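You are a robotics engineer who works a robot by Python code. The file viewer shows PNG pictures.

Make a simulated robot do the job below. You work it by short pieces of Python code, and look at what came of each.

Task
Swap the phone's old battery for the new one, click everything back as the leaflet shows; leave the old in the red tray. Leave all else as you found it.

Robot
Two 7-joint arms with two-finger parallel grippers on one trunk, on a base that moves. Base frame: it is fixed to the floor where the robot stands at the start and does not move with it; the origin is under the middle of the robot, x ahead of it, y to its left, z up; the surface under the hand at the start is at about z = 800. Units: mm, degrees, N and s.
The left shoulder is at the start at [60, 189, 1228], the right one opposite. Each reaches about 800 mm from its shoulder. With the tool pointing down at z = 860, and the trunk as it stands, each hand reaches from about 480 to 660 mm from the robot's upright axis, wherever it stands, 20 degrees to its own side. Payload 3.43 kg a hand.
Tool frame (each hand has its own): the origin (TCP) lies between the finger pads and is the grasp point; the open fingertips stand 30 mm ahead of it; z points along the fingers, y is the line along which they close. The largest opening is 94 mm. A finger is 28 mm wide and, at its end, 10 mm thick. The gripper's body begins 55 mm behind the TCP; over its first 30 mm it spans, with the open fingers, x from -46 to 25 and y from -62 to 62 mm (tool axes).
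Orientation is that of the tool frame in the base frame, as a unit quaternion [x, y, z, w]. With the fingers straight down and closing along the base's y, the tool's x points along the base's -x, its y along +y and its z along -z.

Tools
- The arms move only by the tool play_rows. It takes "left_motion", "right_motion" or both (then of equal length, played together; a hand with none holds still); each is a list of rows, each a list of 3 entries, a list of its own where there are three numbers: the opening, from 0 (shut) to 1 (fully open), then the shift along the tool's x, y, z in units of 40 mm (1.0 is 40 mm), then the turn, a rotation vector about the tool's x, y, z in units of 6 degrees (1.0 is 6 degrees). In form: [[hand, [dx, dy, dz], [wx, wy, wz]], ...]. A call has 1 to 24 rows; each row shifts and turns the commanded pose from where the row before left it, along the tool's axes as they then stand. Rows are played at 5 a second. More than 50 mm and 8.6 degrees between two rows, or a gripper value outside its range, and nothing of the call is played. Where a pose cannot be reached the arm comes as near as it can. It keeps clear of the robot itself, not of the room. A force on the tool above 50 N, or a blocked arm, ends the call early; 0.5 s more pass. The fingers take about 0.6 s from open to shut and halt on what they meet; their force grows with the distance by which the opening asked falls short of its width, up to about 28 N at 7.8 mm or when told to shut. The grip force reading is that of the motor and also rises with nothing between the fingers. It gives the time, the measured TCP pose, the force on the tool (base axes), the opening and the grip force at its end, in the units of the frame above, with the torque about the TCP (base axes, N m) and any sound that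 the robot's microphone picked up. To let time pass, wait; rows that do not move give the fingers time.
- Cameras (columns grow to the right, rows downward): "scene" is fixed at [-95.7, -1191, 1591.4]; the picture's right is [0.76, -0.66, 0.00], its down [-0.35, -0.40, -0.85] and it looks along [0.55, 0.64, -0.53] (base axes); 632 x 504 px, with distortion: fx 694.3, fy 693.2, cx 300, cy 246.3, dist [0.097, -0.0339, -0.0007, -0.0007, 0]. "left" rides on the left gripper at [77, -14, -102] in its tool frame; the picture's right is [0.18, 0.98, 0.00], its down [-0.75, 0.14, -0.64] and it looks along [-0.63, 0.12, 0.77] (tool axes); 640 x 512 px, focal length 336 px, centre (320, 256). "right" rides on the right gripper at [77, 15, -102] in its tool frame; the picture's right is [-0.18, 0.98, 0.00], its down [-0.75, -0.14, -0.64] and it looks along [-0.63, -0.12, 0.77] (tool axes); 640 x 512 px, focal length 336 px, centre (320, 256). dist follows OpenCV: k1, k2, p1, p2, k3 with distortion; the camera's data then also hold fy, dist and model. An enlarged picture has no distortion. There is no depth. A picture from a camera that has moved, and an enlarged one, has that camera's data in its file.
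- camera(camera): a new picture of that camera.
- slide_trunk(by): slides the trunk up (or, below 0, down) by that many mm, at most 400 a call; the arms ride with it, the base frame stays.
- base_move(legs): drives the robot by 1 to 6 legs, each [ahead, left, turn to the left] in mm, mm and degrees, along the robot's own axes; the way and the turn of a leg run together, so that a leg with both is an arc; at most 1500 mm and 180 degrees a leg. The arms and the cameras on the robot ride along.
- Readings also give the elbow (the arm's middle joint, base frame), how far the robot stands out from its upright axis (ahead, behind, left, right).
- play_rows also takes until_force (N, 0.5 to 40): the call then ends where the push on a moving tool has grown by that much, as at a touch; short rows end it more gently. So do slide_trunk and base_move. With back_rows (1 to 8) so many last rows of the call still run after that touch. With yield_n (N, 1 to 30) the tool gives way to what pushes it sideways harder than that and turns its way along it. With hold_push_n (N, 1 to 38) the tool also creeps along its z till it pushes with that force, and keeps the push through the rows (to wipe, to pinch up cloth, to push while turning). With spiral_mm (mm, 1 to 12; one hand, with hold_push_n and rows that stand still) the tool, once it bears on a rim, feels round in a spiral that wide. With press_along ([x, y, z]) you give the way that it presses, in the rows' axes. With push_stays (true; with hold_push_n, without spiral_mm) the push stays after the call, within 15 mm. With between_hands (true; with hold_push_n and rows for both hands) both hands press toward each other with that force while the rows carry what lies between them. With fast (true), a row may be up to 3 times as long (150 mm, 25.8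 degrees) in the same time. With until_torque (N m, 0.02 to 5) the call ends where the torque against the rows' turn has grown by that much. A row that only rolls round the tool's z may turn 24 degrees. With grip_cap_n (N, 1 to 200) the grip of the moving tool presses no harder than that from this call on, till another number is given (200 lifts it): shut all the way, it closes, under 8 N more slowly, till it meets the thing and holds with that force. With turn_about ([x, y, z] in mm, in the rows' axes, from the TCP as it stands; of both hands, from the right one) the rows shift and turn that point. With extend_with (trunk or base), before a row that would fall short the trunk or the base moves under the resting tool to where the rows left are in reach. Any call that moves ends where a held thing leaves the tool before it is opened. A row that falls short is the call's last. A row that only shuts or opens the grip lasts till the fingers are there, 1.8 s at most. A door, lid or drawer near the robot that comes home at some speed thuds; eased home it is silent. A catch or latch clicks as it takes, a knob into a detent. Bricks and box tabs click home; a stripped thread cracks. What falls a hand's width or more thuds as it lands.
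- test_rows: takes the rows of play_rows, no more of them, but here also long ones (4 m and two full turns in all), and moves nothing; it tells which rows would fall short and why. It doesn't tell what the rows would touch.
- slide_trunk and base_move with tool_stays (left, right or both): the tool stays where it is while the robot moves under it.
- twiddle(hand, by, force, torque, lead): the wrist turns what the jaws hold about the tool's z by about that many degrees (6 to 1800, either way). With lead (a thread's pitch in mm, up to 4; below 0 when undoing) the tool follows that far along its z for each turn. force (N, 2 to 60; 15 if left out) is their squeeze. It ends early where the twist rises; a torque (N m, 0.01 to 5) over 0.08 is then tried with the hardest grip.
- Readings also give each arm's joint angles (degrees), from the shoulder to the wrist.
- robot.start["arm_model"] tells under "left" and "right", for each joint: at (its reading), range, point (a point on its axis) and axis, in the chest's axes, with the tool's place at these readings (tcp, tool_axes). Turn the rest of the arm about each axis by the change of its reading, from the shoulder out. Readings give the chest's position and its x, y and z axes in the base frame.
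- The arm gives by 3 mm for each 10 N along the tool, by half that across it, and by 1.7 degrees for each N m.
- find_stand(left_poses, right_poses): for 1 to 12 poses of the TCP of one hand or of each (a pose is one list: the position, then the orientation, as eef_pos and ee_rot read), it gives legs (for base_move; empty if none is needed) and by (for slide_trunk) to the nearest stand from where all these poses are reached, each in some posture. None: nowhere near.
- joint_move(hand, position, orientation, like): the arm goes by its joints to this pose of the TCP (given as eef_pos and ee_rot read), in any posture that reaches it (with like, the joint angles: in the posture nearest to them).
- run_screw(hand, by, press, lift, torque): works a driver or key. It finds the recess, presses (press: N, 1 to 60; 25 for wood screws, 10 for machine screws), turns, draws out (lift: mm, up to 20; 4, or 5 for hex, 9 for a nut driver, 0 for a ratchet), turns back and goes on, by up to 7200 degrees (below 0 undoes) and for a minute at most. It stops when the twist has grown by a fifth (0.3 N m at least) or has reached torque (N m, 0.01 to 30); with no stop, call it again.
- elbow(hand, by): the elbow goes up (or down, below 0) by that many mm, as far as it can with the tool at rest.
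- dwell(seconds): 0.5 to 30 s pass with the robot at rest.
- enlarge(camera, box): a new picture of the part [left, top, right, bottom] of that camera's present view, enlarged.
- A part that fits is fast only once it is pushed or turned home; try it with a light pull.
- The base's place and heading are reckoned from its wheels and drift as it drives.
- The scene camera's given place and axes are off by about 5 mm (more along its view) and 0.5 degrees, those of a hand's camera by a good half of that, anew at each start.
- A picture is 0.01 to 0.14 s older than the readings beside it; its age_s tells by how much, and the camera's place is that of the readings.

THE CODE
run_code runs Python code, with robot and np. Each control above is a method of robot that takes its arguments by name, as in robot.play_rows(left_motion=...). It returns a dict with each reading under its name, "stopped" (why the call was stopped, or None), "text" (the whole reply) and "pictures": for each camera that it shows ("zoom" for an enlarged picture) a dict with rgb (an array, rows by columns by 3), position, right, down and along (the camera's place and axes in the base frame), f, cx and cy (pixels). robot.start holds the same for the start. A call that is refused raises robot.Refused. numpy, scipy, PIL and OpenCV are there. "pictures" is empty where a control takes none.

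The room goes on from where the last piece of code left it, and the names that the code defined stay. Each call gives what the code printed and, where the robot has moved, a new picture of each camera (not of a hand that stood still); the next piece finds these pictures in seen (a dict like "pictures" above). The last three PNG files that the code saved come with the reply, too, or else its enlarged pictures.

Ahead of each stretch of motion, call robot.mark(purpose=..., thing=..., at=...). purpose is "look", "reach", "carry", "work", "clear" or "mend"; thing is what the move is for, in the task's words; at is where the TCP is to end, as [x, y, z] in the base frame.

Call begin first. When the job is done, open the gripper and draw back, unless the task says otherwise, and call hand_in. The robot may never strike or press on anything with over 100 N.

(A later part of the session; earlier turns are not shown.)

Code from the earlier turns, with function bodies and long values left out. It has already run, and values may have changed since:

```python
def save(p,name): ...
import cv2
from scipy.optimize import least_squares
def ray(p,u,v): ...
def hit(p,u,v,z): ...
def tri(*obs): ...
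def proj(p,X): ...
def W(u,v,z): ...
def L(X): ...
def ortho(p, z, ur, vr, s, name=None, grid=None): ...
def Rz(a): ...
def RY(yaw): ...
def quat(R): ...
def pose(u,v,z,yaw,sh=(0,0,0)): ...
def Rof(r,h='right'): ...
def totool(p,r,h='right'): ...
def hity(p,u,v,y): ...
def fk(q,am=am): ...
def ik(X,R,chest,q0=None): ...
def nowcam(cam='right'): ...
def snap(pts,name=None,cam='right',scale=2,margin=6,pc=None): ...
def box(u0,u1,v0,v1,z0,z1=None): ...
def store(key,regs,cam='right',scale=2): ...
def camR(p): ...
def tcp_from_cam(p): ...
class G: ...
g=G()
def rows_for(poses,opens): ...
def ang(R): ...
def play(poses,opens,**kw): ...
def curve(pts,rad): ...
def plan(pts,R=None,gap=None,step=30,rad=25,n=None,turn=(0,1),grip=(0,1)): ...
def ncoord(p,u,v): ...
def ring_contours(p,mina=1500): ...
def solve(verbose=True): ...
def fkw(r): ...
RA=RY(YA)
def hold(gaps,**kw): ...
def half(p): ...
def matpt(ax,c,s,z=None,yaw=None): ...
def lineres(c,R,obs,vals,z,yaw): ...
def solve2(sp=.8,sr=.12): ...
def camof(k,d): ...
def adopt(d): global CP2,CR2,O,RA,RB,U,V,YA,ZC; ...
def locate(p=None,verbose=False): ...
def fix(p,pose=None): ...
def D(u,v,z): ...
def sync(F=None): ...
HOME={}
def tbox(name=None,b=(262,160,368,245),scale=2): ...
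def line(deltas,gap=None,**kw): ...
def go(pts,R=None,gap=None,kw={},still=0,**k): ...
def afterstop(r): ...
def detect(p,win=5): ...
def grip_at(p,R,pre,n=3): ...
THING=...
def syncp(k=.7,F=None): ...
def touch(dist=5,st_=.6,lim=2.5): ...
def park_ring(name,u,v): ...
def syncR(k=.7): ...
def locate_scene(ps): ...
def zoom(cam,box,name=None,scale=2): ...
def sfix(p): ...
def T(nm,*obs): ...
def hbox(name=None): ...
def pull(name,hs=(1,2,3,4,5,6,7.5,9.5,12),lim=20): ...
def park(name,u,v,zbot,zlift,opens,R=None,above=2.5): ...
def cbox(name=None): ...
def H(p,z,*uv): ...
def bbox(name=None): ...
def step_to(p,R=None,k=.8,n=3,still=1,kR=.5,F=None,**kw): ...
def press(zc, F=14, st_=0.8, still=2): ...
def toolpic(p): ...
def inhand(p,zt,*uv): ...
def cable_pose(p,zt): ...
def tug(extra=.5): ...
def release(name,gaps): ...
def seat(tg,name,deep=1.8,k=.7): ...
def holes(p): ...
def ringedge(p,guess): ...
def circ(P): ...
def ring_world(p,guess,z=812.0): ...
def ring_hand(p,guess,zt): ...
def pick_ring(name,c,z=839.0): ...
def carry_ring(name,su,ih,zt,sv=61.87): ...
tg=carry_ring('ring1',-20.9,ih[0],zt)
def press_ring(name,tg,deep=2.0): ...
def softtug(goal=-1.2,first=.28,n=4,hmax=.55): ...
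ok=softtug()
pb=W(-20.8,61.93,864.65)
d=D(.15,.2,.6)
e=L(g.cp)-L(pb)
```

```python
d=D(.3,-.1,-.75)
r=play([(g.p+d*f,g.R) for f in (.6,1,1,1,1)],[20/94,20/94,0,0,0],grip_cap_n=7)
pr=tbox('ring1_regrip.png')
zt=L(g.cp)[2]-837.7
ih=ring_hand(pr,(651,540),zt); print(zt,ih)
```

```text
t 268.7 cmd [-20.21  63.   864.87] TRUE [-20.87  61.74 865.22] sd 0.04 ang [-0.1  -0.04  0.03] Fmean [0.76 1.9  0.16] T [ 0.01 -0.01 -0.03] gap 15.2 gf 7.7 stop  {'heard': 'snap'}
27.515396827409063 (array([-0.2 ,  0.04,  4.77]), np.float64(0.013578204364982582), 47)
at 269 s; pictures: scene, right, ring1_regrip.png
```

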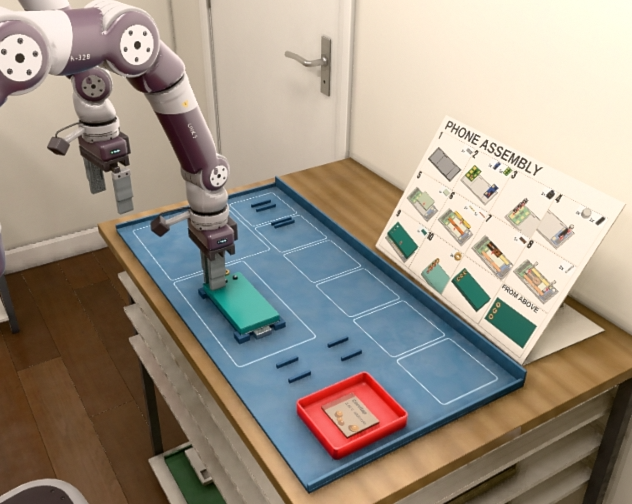

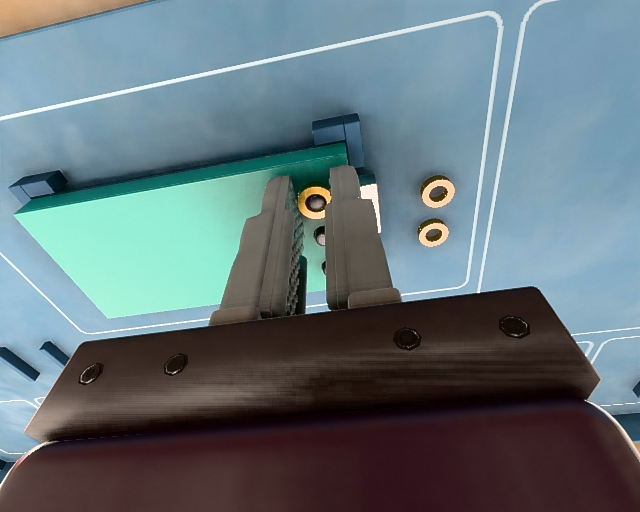

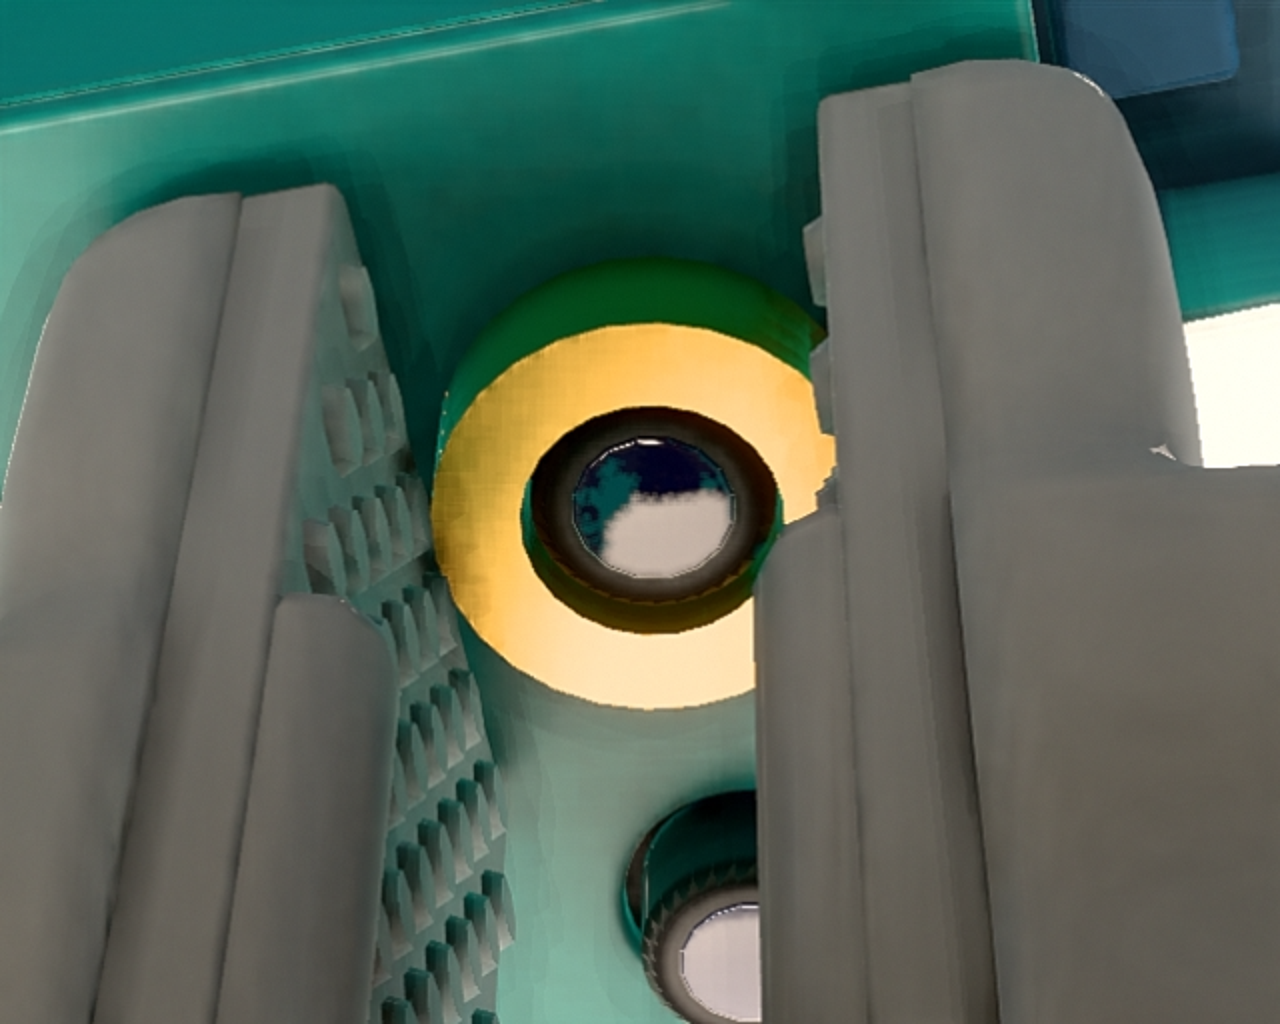

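```python
robot.mark(purpose='work',thing=THING['ring1'],at=g.cp.tolist())
r=line([D(.05,.1,-.8),D(.05,.2,-1.4),D(.05,.2,-1.4),D(.05,.2,-1.4)],grip_cap_n=14)
print(r.get('heard'))
```

```text
t 269.6 cmd [-20.16  63.2  863.47] TRUE [-20.85  61.79 865.18] sd 0.04 ang [-0.13  0.01  0.03] Fmean [ 0.78 -0.35  3.38] T [-0.02  0.01  0.01] gap 15.2 gf 13.6 stop  
None
at 270 s; pictures: scene
```

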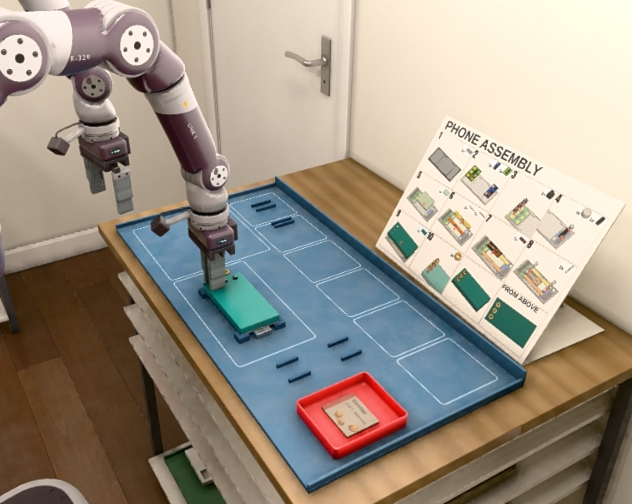

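```python
def softtug(first=.27,n=6,h2=.3):
    z0=g.cp[2]
    for i in range(n):
        F=g.F.copy()
        h=first*F[2] if (i==0 and F[2]>2) else (h2 if F[2]<1.5 else .45)
        c=D(.06*F[0],.06*F[1],h)
        r=line([c*.6,c,c,c])
        if r.get('heard'): break
        if g.F[2]<-0.45: break
    print('     rose',round(g.cp[2]-z0,2),r.get('heard'))
    return (not r.get('heard')) and g.F[2]<-.45
ok=softtug(); print(ok)
```

```text
t 270.5 cmd [-20.12  63.18 864.38] TRUE [-20.83  61.8  865.21] sd 0.05 ang [-0.12  0.06  0.02] Fmean [ 0.19 -1.2   0.34] T [ 0.01 -0.02 -0.03] gap 15.2 gf 13.3 stop  
t 271.4 cmd [-20.1   63.11 864.68] TRUE [-20.84  61.83 865.19] sd 0.04 ang [-0.12  0.04 -0.  ] Fmean [-0.25 -1.09 -0.13] T [0.01 0.   0.02] gap 15.2 gf 13.5 stop  
t 272.3 cmd [-20.12  63.05 864.98] TRUE [-20.75  61.79 865.21] sd 0.04 ang [-0.12  0.15  0.05] Fmean [-1.71  0.16  0.06] T [-0.01  0.07  0.02] gap 15.2 gf 13.2 stop  
t 273.2 cmd [-20.22  63.05 865.28] TRUE [-20.74  61.8  865.19] sd 0.04 ang [-0.12  0.17  0.06] Fmean [-2.65  0.25  0.17] T [-0.02  0.05  0.  ] gap 15.2 gf 13.2 stop  
t 274.1 cmd [-20.38  63.07 865.58] TRUE [-20.94  61.8  865.33] sd 0.04 ang [-0.11 -0.09  0.03] Fmean [ 1.48 -0.66  0.21] T [ 0.01 -0.06  0.01] gap 15.2 gf 13.4 stop  
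t 275.0 cmd [-20.29  63.03 865.88] TRUE [-20.94  61.86 865.41] sd 0.05 ang [-0.12  0.01 -0.02] Fmean [ 0.1  -1.38  0.52] T [-0.03  0.02 -0.02] gap 15.2 gf 13.4 stop  
     rose 0.23 None
False
at 275 s; pictures: scene
```

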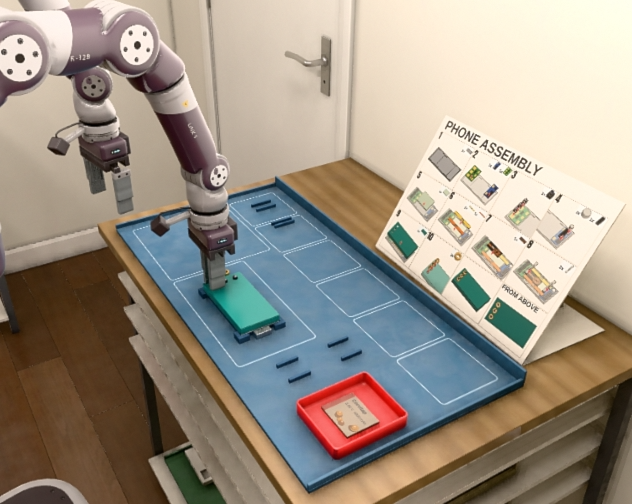

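```python
pr2=tbox('ring1_pull.png')
def ell(p,guess):
    P=np.array(ringedge(p,guess),np.float32); 
    return P
a=ring_hand(pr,(651,520),27.515); b=ring_hand(pr2,(651,520),27.515); print(a,b)
print(ring_world(pr2,(651,520),837.7))
# lens position in both pictures
def shift(A,B,box):
    x0,y0,x1,y1=box
    A=cv2.cvtColor(A[y0:y1,x0:x1],cv2.COLOR_RGB2GRAY).astype(np.float32); B=cv2.cvtColor(B[y0:y1,x0:x1],cv2.COLOR_RGB2GRAY).astype(np.float32)
    M=np.eye(2,3,dtype=np.float32)
    return cv2.findTransformECC(A,B,M,cv2.MOTION_TRANSLATION,(3,200,1e-6),None,5)[1][:,2]
print('ring',shift(pr['rgb'],pr2['rgb'],(470,640,740,740)),'ring top',shift(pr['rgb'],pr2['rgb'],(480,290,780,395)),'lens2',shift(pr['rgb'],pr2['rgb'],(600,770,745,1000)),'finger',shift(pr['rgb'],pr2['rgb'],(200,150,380,300)))
```

```text
(array([-0.19,  0.04,  4.77]), np.float64(0.013187591356507156), 43) (array([-0.17,  0.03,  4.77]), np.float64(0.012782310853114431), 47)
(array([-20.65,  61.86,   4.77]), np.float64(0.012195011145955448), 47)
ring [ 0.61 -0.63] ring top [-0.13 -0.51] lens2 [-1.13 -1.04] finger [ 4.02 -0.94]
at 275 s; pictures: ring1_pull.png
```

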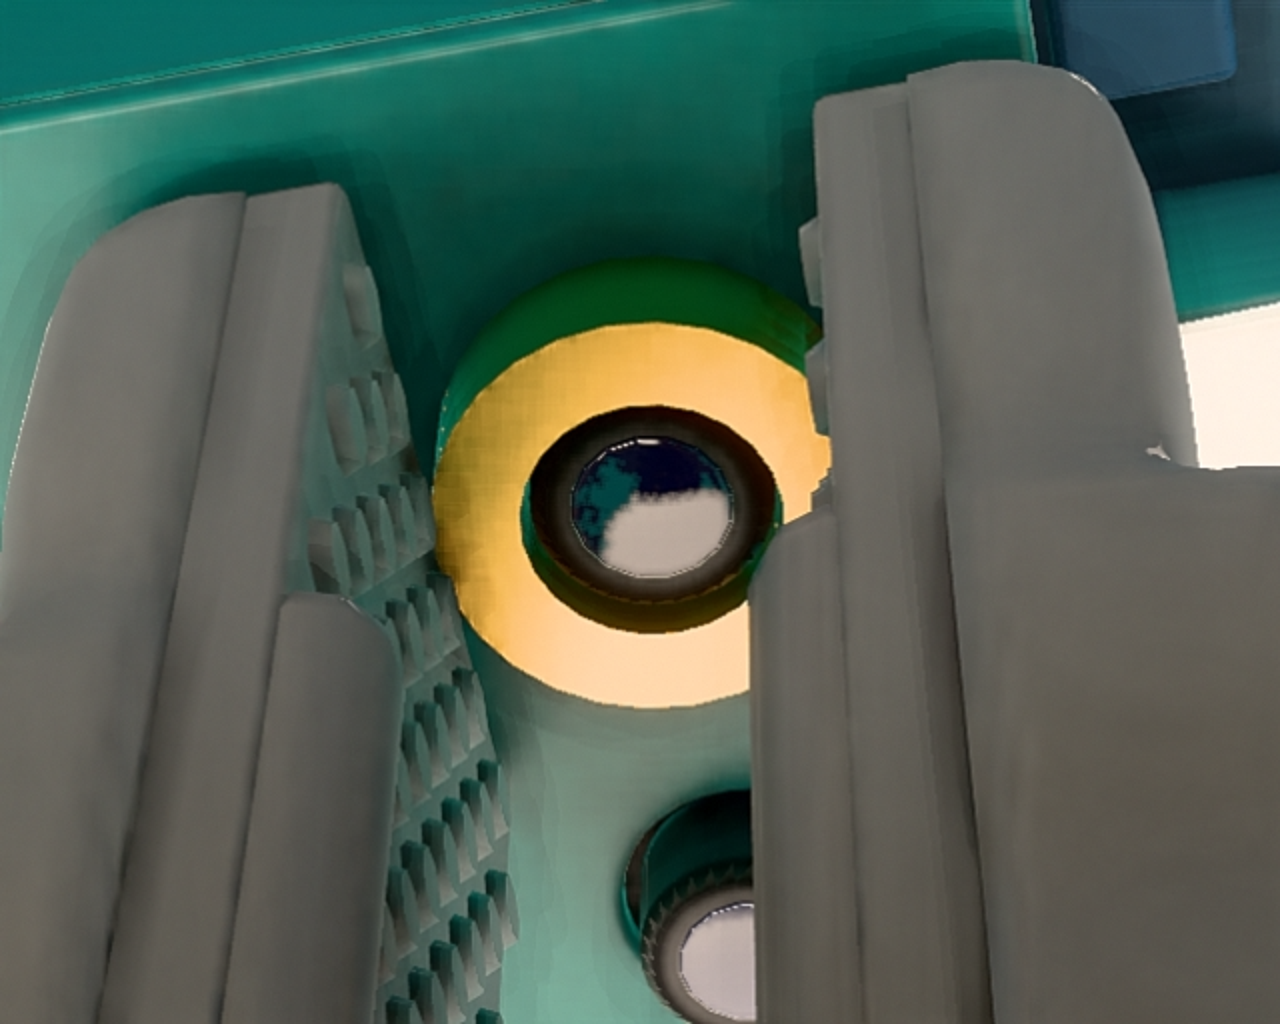

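```python
robot.mark(purpose='clear',thing=THING['ring1'],at=(g.cp+D(0,0,15)).tolist())
r=play([(g.p+D(0,0,h),g.R) for h in (-.3,-.3,-.3)],[17/94,23/94,23/94])
print(r.get('heard'))
if not r.get('heard'):
    syncp(.5)
    pb=W(0.65,121.3,838.5)
    robot.mark(purpose='reach',thing=THING['ring2'],at=pb.tolist())
    p0=L(g.p)
    r=go([W(p0[0],p0[1],882),W(0.65,121.3,882),pb+D(0,0,9)],RA,23,still=1)
    pr=tbox('ring2_hover.png')
    c=ring_world(pr,(655,385)); print(c)
```

```text
t 276.6 cmd [-20.29  63.03 865.58] TRUE [-21.78  61.86 864.78] sd 0.04 ang [-0.16 -0.17 -0.28] Fmean [0.24 0.12 0.04] T [-0.    0.02  0.02] gap 23.4 gf 0.1 stop  
None
t 277.9 cmd [  0.65 121.3  847.5 ] TRUE [  1.11 122.95 847.72] sd 0.08 ang [-0.12  0.11 -0.29] F [-0.2  -0.03  1.1 ] T [-0.02 -0.    0.  ] gap 23.4 gf 0.0 stop  
(array([  0.66, 121.24,   4.75]), np.float64(0.010950222734948056), 56)
at 278 s; pictures: scene, right, ring2_hover.png
```

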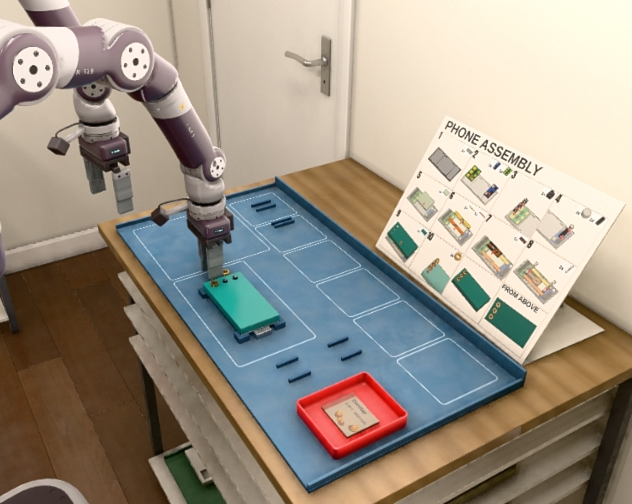

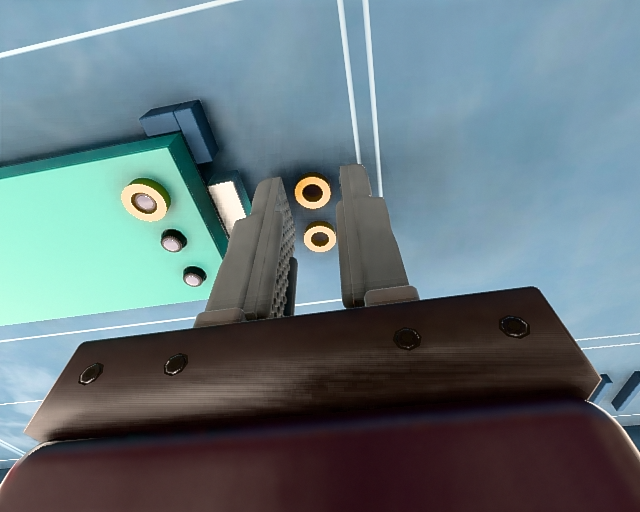

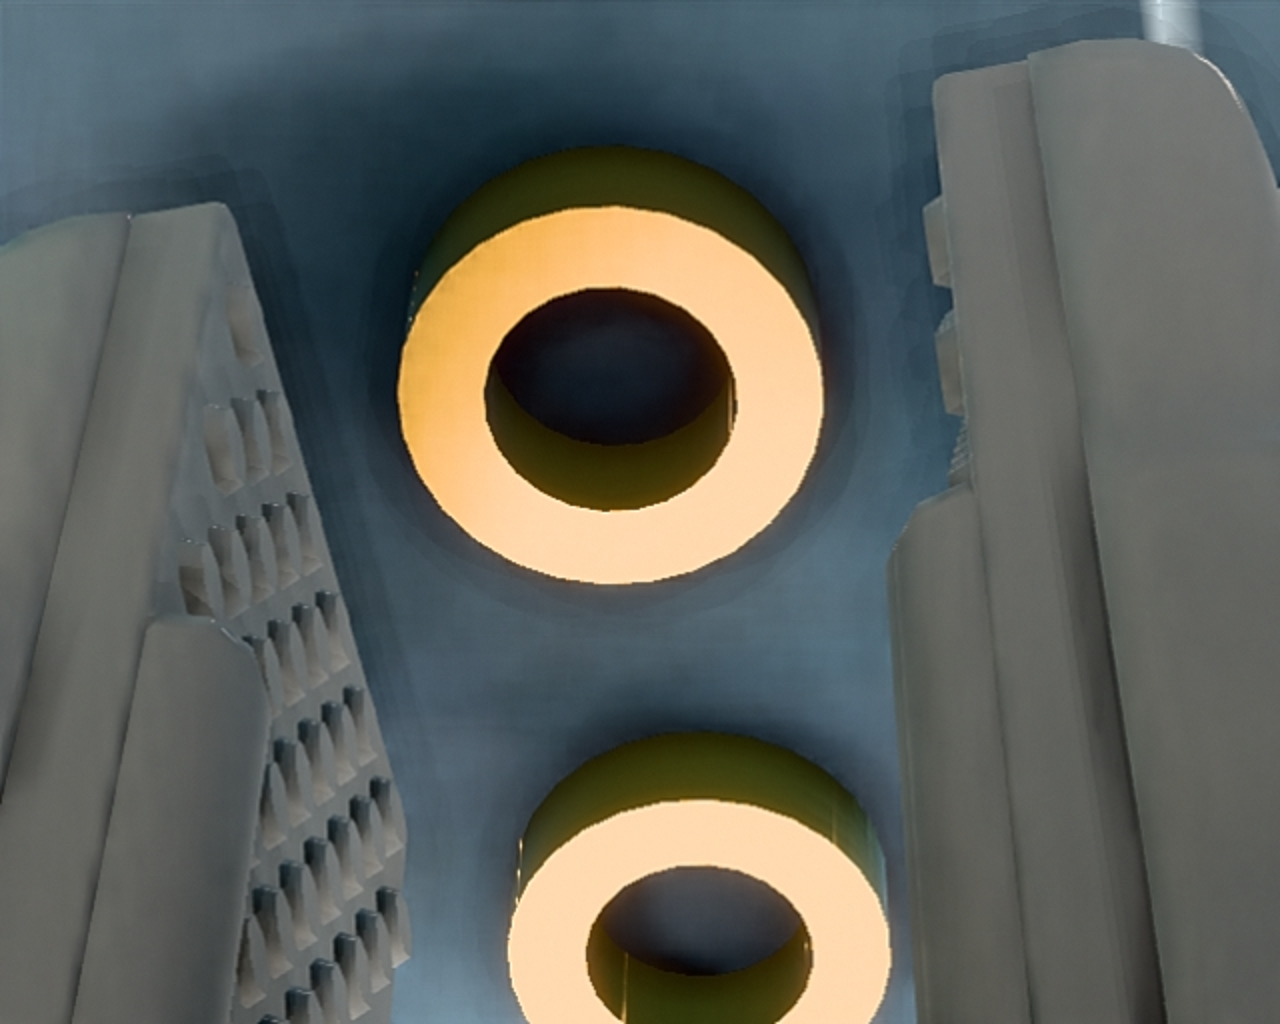

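```python
def pick_ring(name,c,z=838.6):
    pb=W(c[0],c[1],z)
    robot.mark(purpose='reach',thing=THING[name],at=pb.tolist())
    syncp(.6)
    p1=pb+D(0,0,1.8)
    play([(g.p+(p1-g.p)*f,RA) for f in (.35,.7,1,1)],[23/94,22/94,20/94,20/94])
    d=(pb-g.cp)*np.array([.55,.55,.9])
    play([(g.p+d*f,g.R) for f in (.5,1,1,1,1)],[20/94,20/94,0,0,0],grip_cap_n=7)
    p=tbox(name+'_inhand.png')
    zt=L(g.cp)[2]-812.0
    ih=ring_hand(p,(651,535),zt); print(zt,ih)
    return p,zt,ih
pr,zt,ih=pick_ring('ring2',c[0])
```

```text
t 279.5 cmd [  0.66 121.24 840.4 ] TRUE [  0.7  120.18 840.34] sd 0.13 ang [-0.09 -0.17  0.19] F [ 0.04  0.92 -0.8 ] T [-0.01  0.01 -0.01] gap 20.6 gf 0.1 stop  
t 281.2 cmd [  0.63 121.82 838.83] TRUE [  0.71 121.14 838.37] sd 0.11 ang [-0.11 -0.08 -0.09] Fmean [-0.55 -0.17  0.03] T [0.01 0.   0.04] gap 15.4 gf 8.6 stop  
26.368283981243962 (array([-0.36,  0.06,  4.82]), np.float64(0.04321092969857876), 53)
at 281 s; pictures: scene, right, ring2_inhand.png
```

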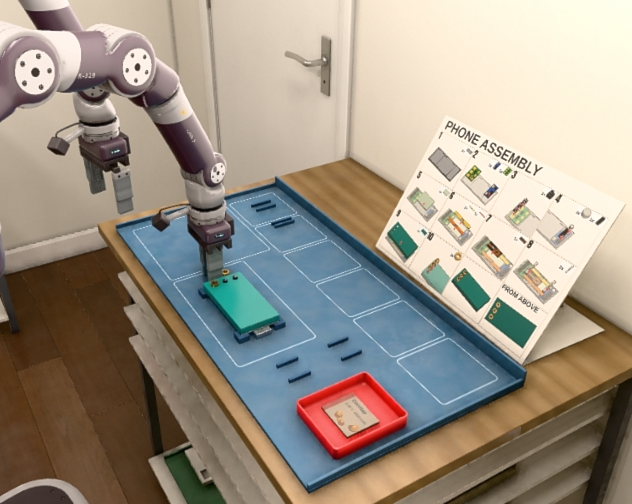

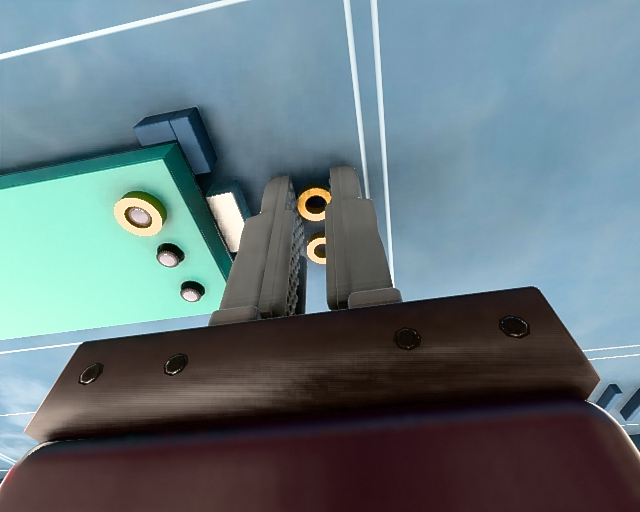

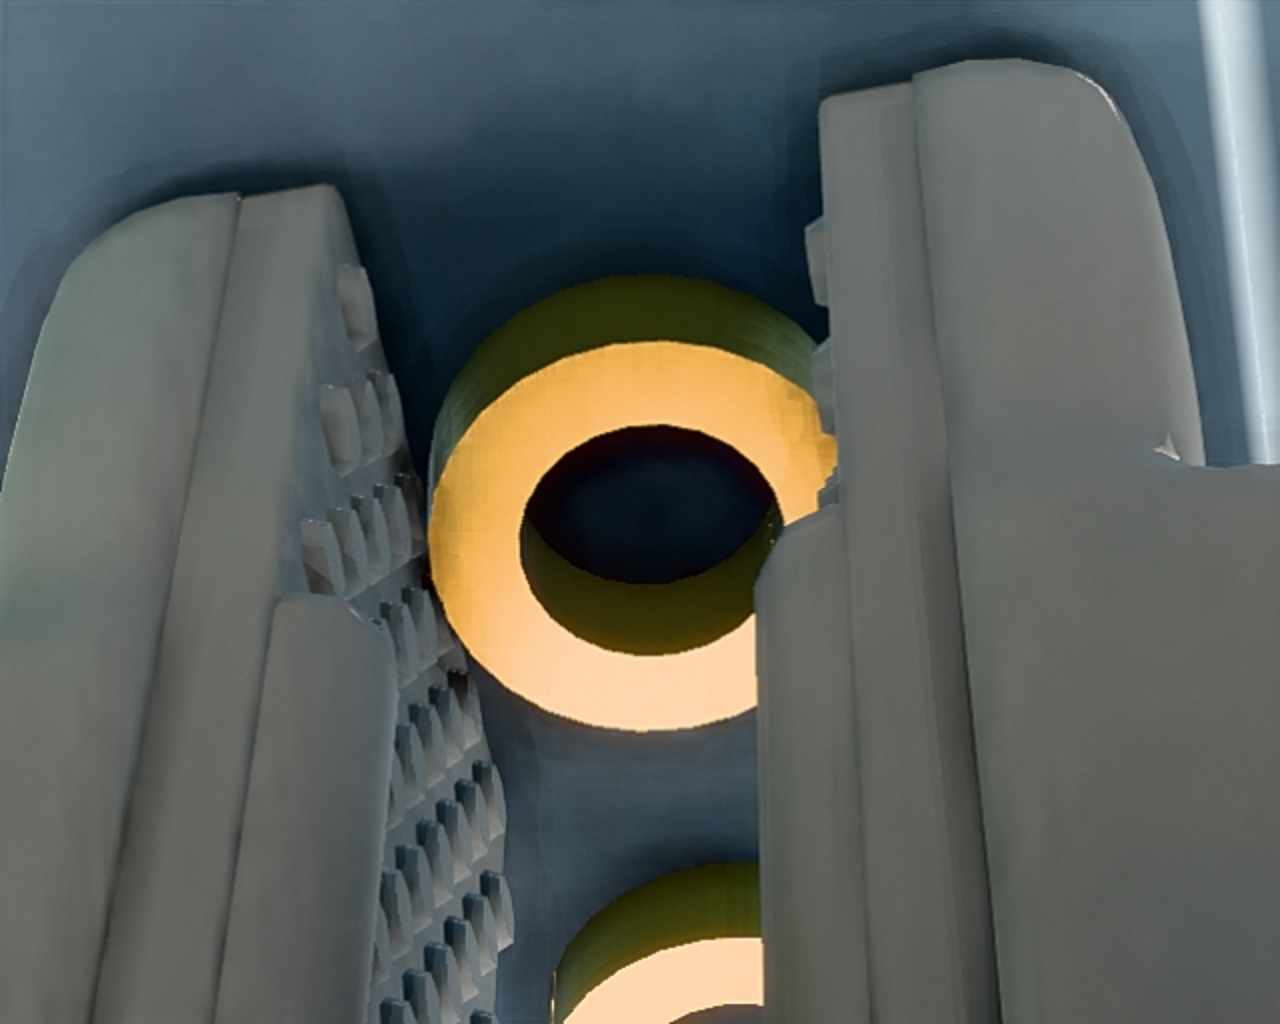

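```python
def ring_tilt(p,guess,zt):
    px=ringedge(p,guess)
    A=np.array(inhand(p,zt,*px)); B=np.array(inhand(p,zt+10,*px))
    def res(x):
        cx,cy,cz,ax,ay=x   # plane z=zt+cz+ax*(X-cx)+ay*(Y-cy)
        d=(B-A)/10
        t=(cz+ax*(A[:,0]-cx)+ay*(A[:,1]-cy))/(1-ax*d[:,0]-ay*d[:,1])
        P=np.c_[A+d*t[:,None],t]
        return np.linalg.norm(P-[cx,cy,cz],axis=1)-4.765
    s=least_squares(res,[0,0,0,0,0],loss='cauchy',f_scale=.04)
    return np.round(s.x[:3],2),np.round(np.degrees(s.x[3:]),1),round(float(np.median(np.abs(s.fun))),3)
print('ring2',ring_tilt(pr,(651,540),zt))
print('ring1 ref',ring_tilt(HOME['ring1']['free'],(651,535),26.92))
print('ring1 seated',ring_tilt(pr2,(651,520),27.5))
```

```text
ring2 (array([-0.07,  0.08, -0.44]), array([0.2, 2.8]), 0.01)
ring1 ref (array([-0.52, -0.06,  0.16]), array([0.1, 0.2]), 0.011)
ring1 seated (array([-0.27,  0.01,  0.19]), array([0.2, 0.1]), 0.013)
at 281 s; pictures: none, as the robot has not moved
```

```python
for z_ in (28.2,28.6,29.0,29.4):
    print(z_,circ(inhand(pr2,z_,(571,508),(734,508),(653,437),(653,577),(595,458),(711,457),(596,558),(711,557)))[0])
def carry_ring(name,su,ih,zt,sv=61.87,cap=8):
    tg=W(su+ih[0],sv-ih[1],837.7+zt)
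    robot.mark(purpose='carry',thing=THING[name],at=tg.tolist())
    syncp(.3,g.F)
    p0=L(g.p); lt=L(tg)
    go([W(p0[0],p0[1],882),W(lt[0],lt[1],882),tg+D(0,0,9)],RA,still=1,kw=dict(grip_cap_n=cap))
    step_to(tg+D(0,0,5.0),RA,k=.55,kR=.4)
    return tg
tg=carry_ring('ring2',0.15,(-0.05,-0.12),zt-.2)
pr=tbox('ring2_over.png')
print(ring_tilt(pr,(651,540),zt))
```

```text
28.2 [-0.04  0.1   2.94]
28.6 [-0.27  0.05  2.95]
29.0 [-0.51  0.01  2.96]
29.4 [-0.74 -0.04  2.97]
t 282.6 cmd [  0.1   61.99 872.87] TRUE [ -0.55  60.43 872.75] sd 0.03 ang [-0.11 -0.01 -0.01] F [ 0.21  0.54 -0.7 ] T [ 0.01 -0.03 -0.02] gap 15.4 gf 8.3 stop  
t 283.5 cmd [  0.1   61.99 868.87] TRUE [  0.39  61.53 868.9 ] sd 0.03 ang [-0.1  -0.02 -0.07] F [0.95 0.37 0.1 ] T [0.03 0.04 0.  ] gap 15.4 gf 8.9 stop  
     err [ 0.29 -0.46  0.03]
(array([ 0.07,  0.12, -0.7 ]), array([-0.1,  2.5]), 0.013)
at 284 s; pictures: scene, right, ring2_over.png
```

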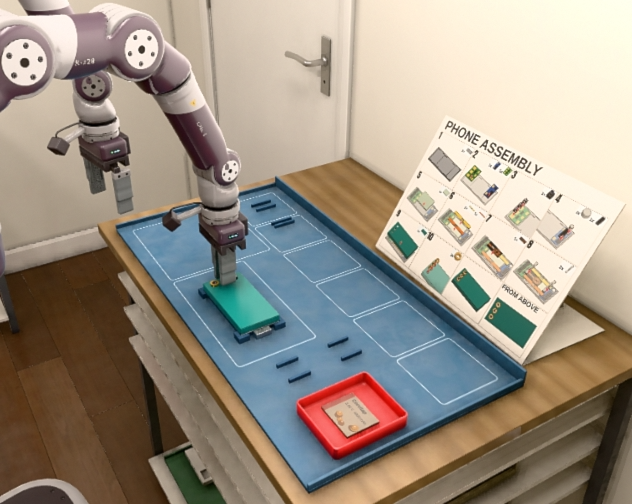

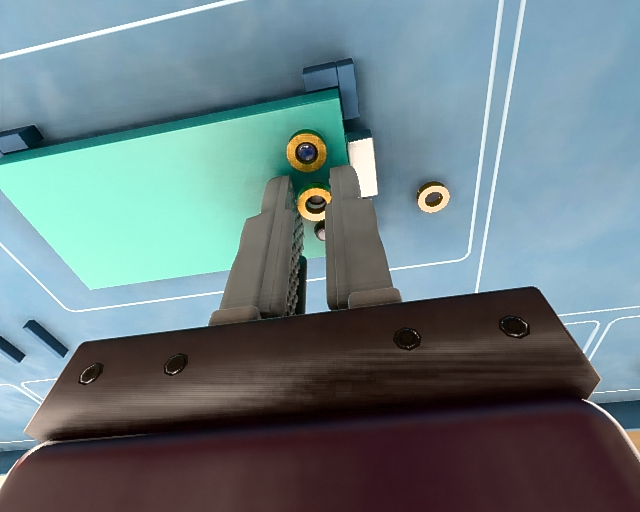

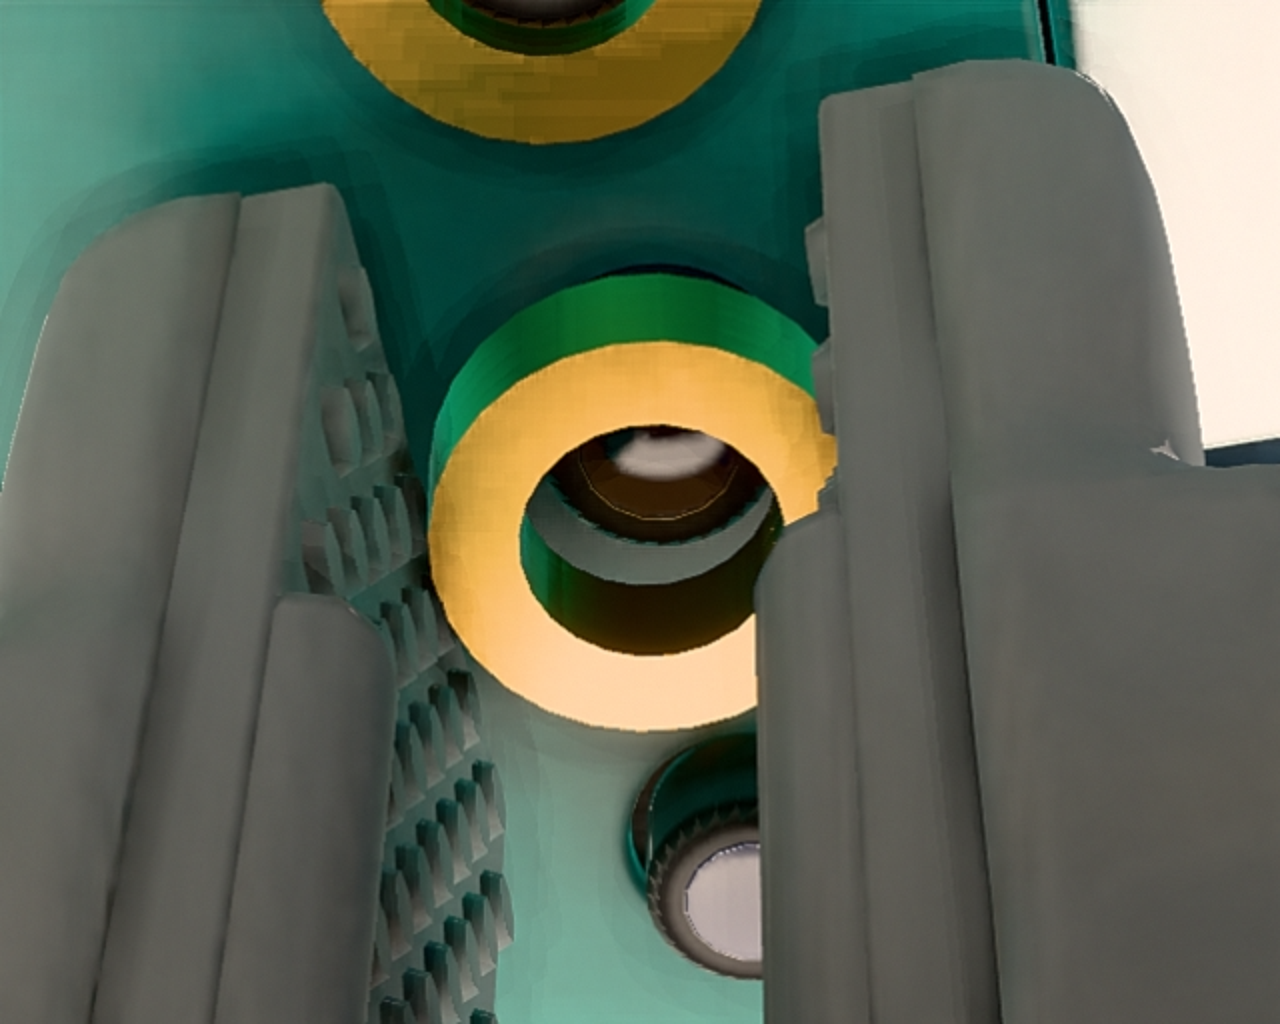

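```python
zl_=L(g.cp)[2]-836.78
lens=circ(inhand(pr,zl_,(579,461),(660,520),(738,478),(598,494),(625,513),(700,511),(727,493)))
bore=circ(inhand(pr,zt-.4+5,(650,584),(600,575),(700,575),(550,545),(745,547)))
print(lens,bore)
off=lens[0][:2]-np.array([-0.1,-0.1]); print('lens off (tool x,y)',off)
```

```text
(array([0.17, 0.43, 3.12]), np.float64(0.008572990068652864), 7) (array([-0.09, -0.11,  4.83]), np.float64(0.007422953594510062), 5)
lens off (tool x,y) [0.27 0.53]
at 284 s; pictures: none, as the robot has not moved
```

```python
r=line([D(-.15,.3,-.3),D(-.2,.45,-.8),D(-.2,.45,-1.5),D(-.2,.45,-2.2),D(-.2,.45,-2.2),D(-.2,.45,-2.2)])
e=L(g.cp)-L(tg); print(e)
pr=tbox('ring2_on.png')
```

```text
t 284.8 cmd [ -0.1   62.44 866.67] TRUE [  0.68  62.28 867.86] sd 0.03 ang [-0.09 -0.06 -0.07] Fmean [ 0.71 -0.1   0.05] T [-0.    0.02 -0.01] gap 15.4 gf 8.9 stop  
[0.58 0.29 3.99]
at 285 s; pictures: scene, ring2_on.png
```

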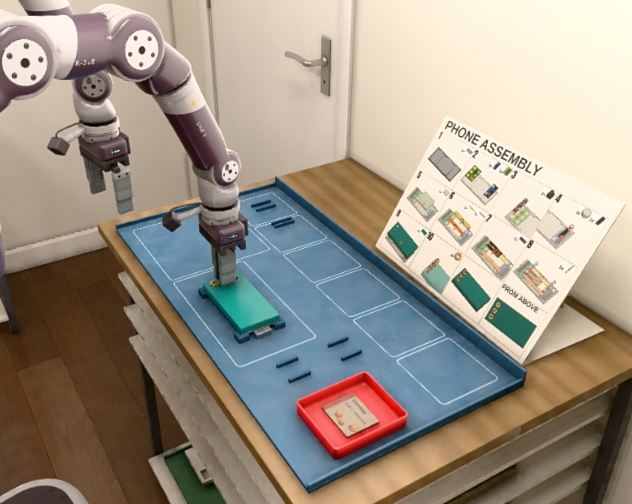

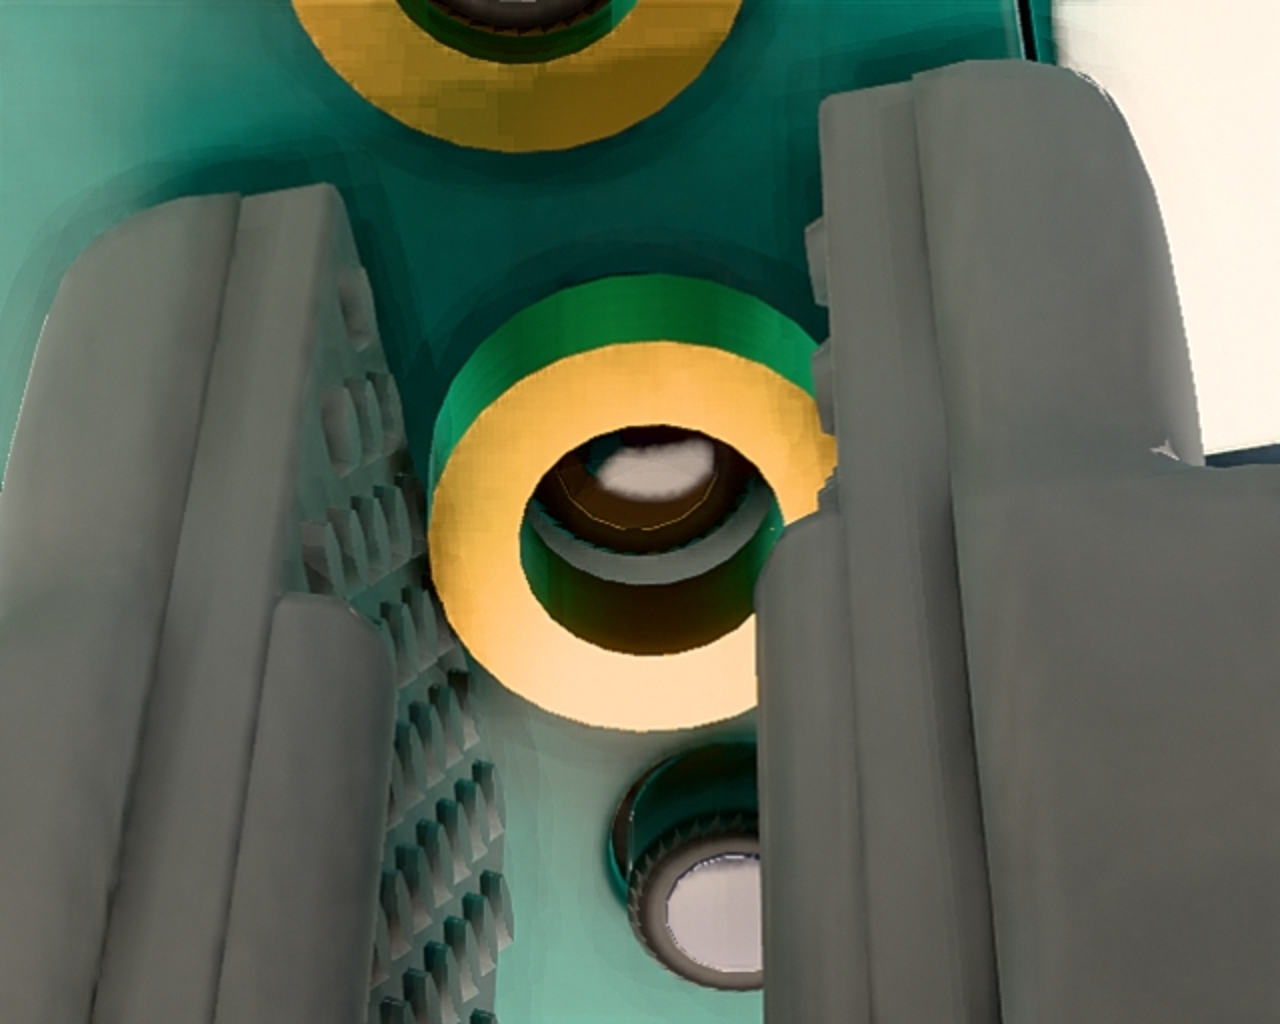

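```python
r=line([D(-.35,-.1,0),D(-.55,-.15,-.2),D(-.55,-.15,-.7),D(-.55,-.15,-1.2),D(-.55,-.15,-1.2),D(-.55,-.15,-1.2)])
e=L(g.cp)-L(tg); print(e)
pr=tbox('ring2_on.png')
```

```text
t 286.1 cmd [ -0.65  62.29 865.47] TRUE [ -0.62  61.8  867.35] sd 0.03 ang [-0.06 -0.05  0.01] Fmean [-0.97  1.95  2.12] T [0.03 0.01 0.01] gap 15.3 gf 7.9 stop  
[-0.72 -0.19  3.49]
at 286 s; pictures: scene, ring2_on.png
```

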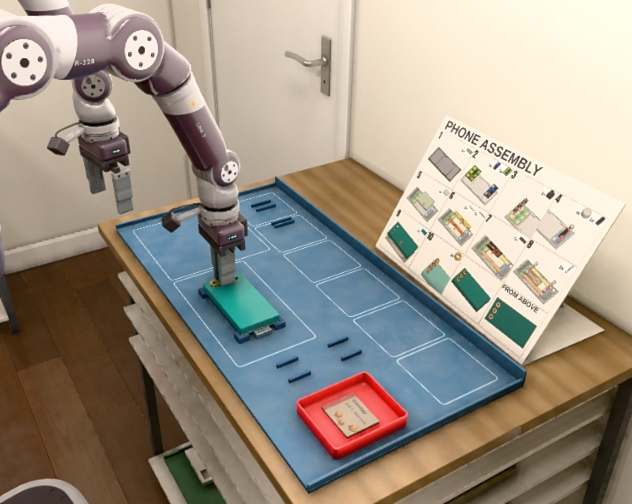

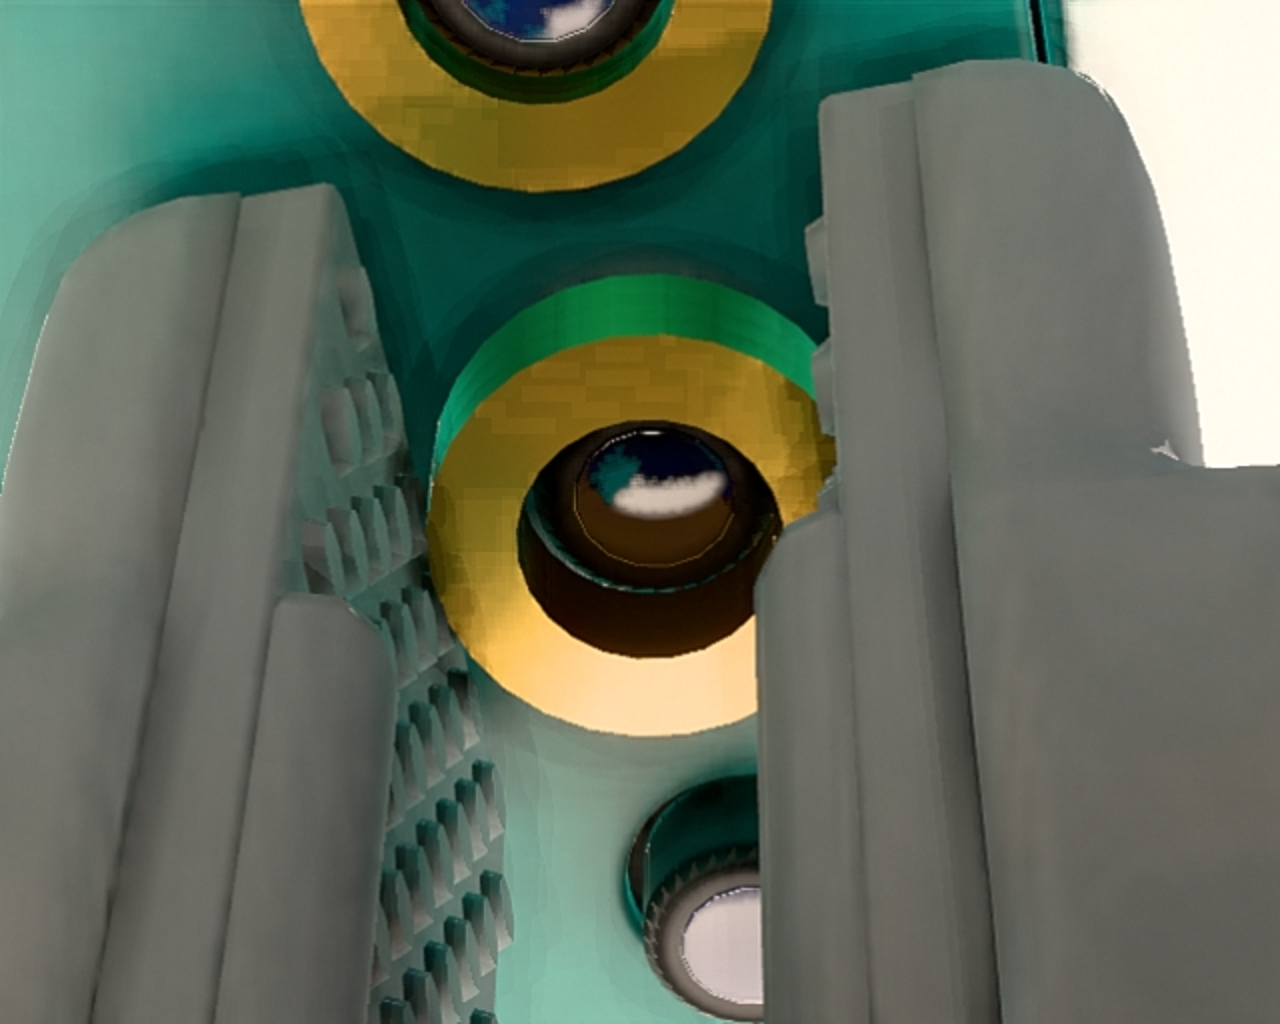

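```python
def ringedge(p,guess):
    im=p['rgb'].astype(float)
    m=((im[...,0]>100)&(im[...,0]-im[...,2]>35)&(im[...,1]>75)).astype(np.uint8)
    m=cv2.morphologyEx(m,cv2.MORPH_OPEN,np.ones((3,3),np.uint8))
    pts=[]
    for a in np.radians(np.arange(0,360,6)):
        rr=np.arange(95,170,.5); xs=guess[0]+rr*np.cos(a); ys=guess[1]+rr*np.sin(a)
        v=m[np.clip(ys.round().astype(int),0,1023),xs.round().astype(int)]
        i=np.argmax(v>0)
        if v[i] and i>0 and v[i:i+20].all(): pts.append((xs[i],ys[i]))
    return pts
print(ring_tilt(pr,(650,540),zt))
zl_=L(g.cp)[2]-836.78
print(circ(inhand(pr,zl_,(575,498),(655,566),(735,498),(655,429),(596,544),(714,545),(598,450))))
```

```text
(array([ 0.19,  0.05, -0.74]), array([3.3, 0.8]), 0.009)
(array([-1.06, -0.03,  2.93]), np.float64(0.012978528868761163), 7)
at 286 s; pictures: none, as the robot has not moved
```

```python
r=line([D(.3,.1,.1),D(.55,.2,.1),D(.75,.25,0),D(.75,.25,-.2),D(.75,.25,-.2),D(.75,.25,-.2)])
e=L(g.cp)-L(tg); print(e)
pr=tbox('ring2_on.png')
print(ring_tilt(pr,(650,540),zt))
```

```text
t 287.4 cmd [  0.1   62.54 865.27] TRUE [  0.33  62.13 865.79] sd 0.03 ang [-0.11 -0.04 -0.08] Fmean [-0.68 -0.47  0.02] T [-0.02 -0.01  0.01] gap 15.3 gf 8.4 stop  
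[0.23 0.14 1.92]
(array([ 1.31,  0.14, -2.34]), array([ 6. , -0.8]), 0.016)
at 287 s; pictures: scene, ring2_on.png
```

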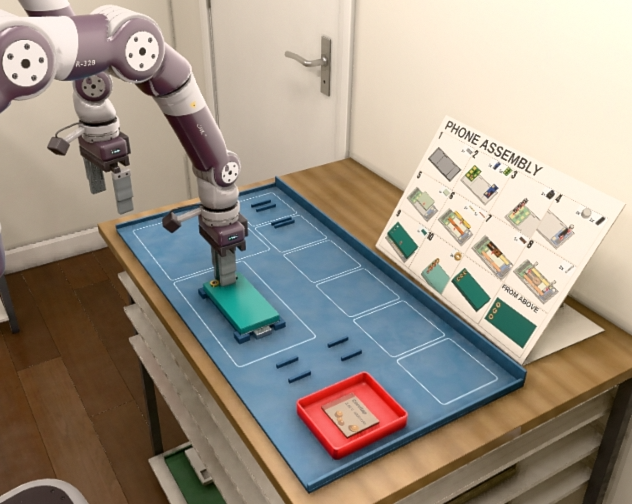

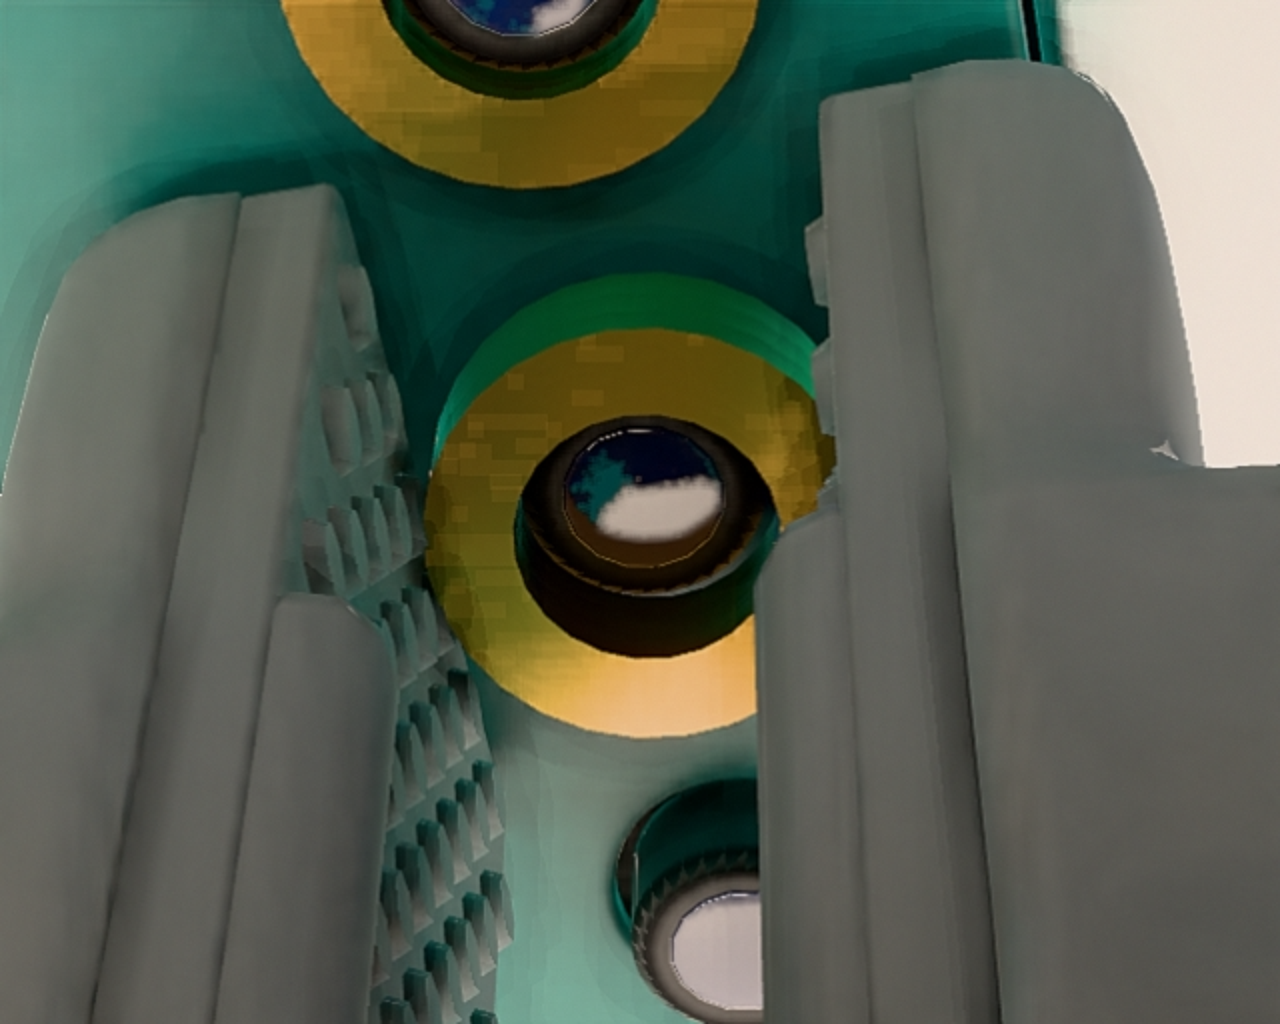

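```python
r=press_ring('ring2',tg,deep=1.7)
pr=tbox('ring2_seat.png')
print(ring_tilt(pr,(650,540),zt))
```

```text
t 288.7 cmd [  0.1   62.54 861.64] TRUE [  0.44  62.15 863.78] sd 0.03 ang [-0.06  0.03 -0.05] Fmean [-2.86 -0.97  5.96] T [0.01 0.09 0.01] gap 15.4 gf 8.1 stop  {'heard': 'snap'}
     err [ 0.34  0.16 -0.08] snap
(array([-0.2 , -0.14, -0.25]), array([1. , 0.2]), 0.015)
at 289 s; pictures: scene, ring2_seat.png
```

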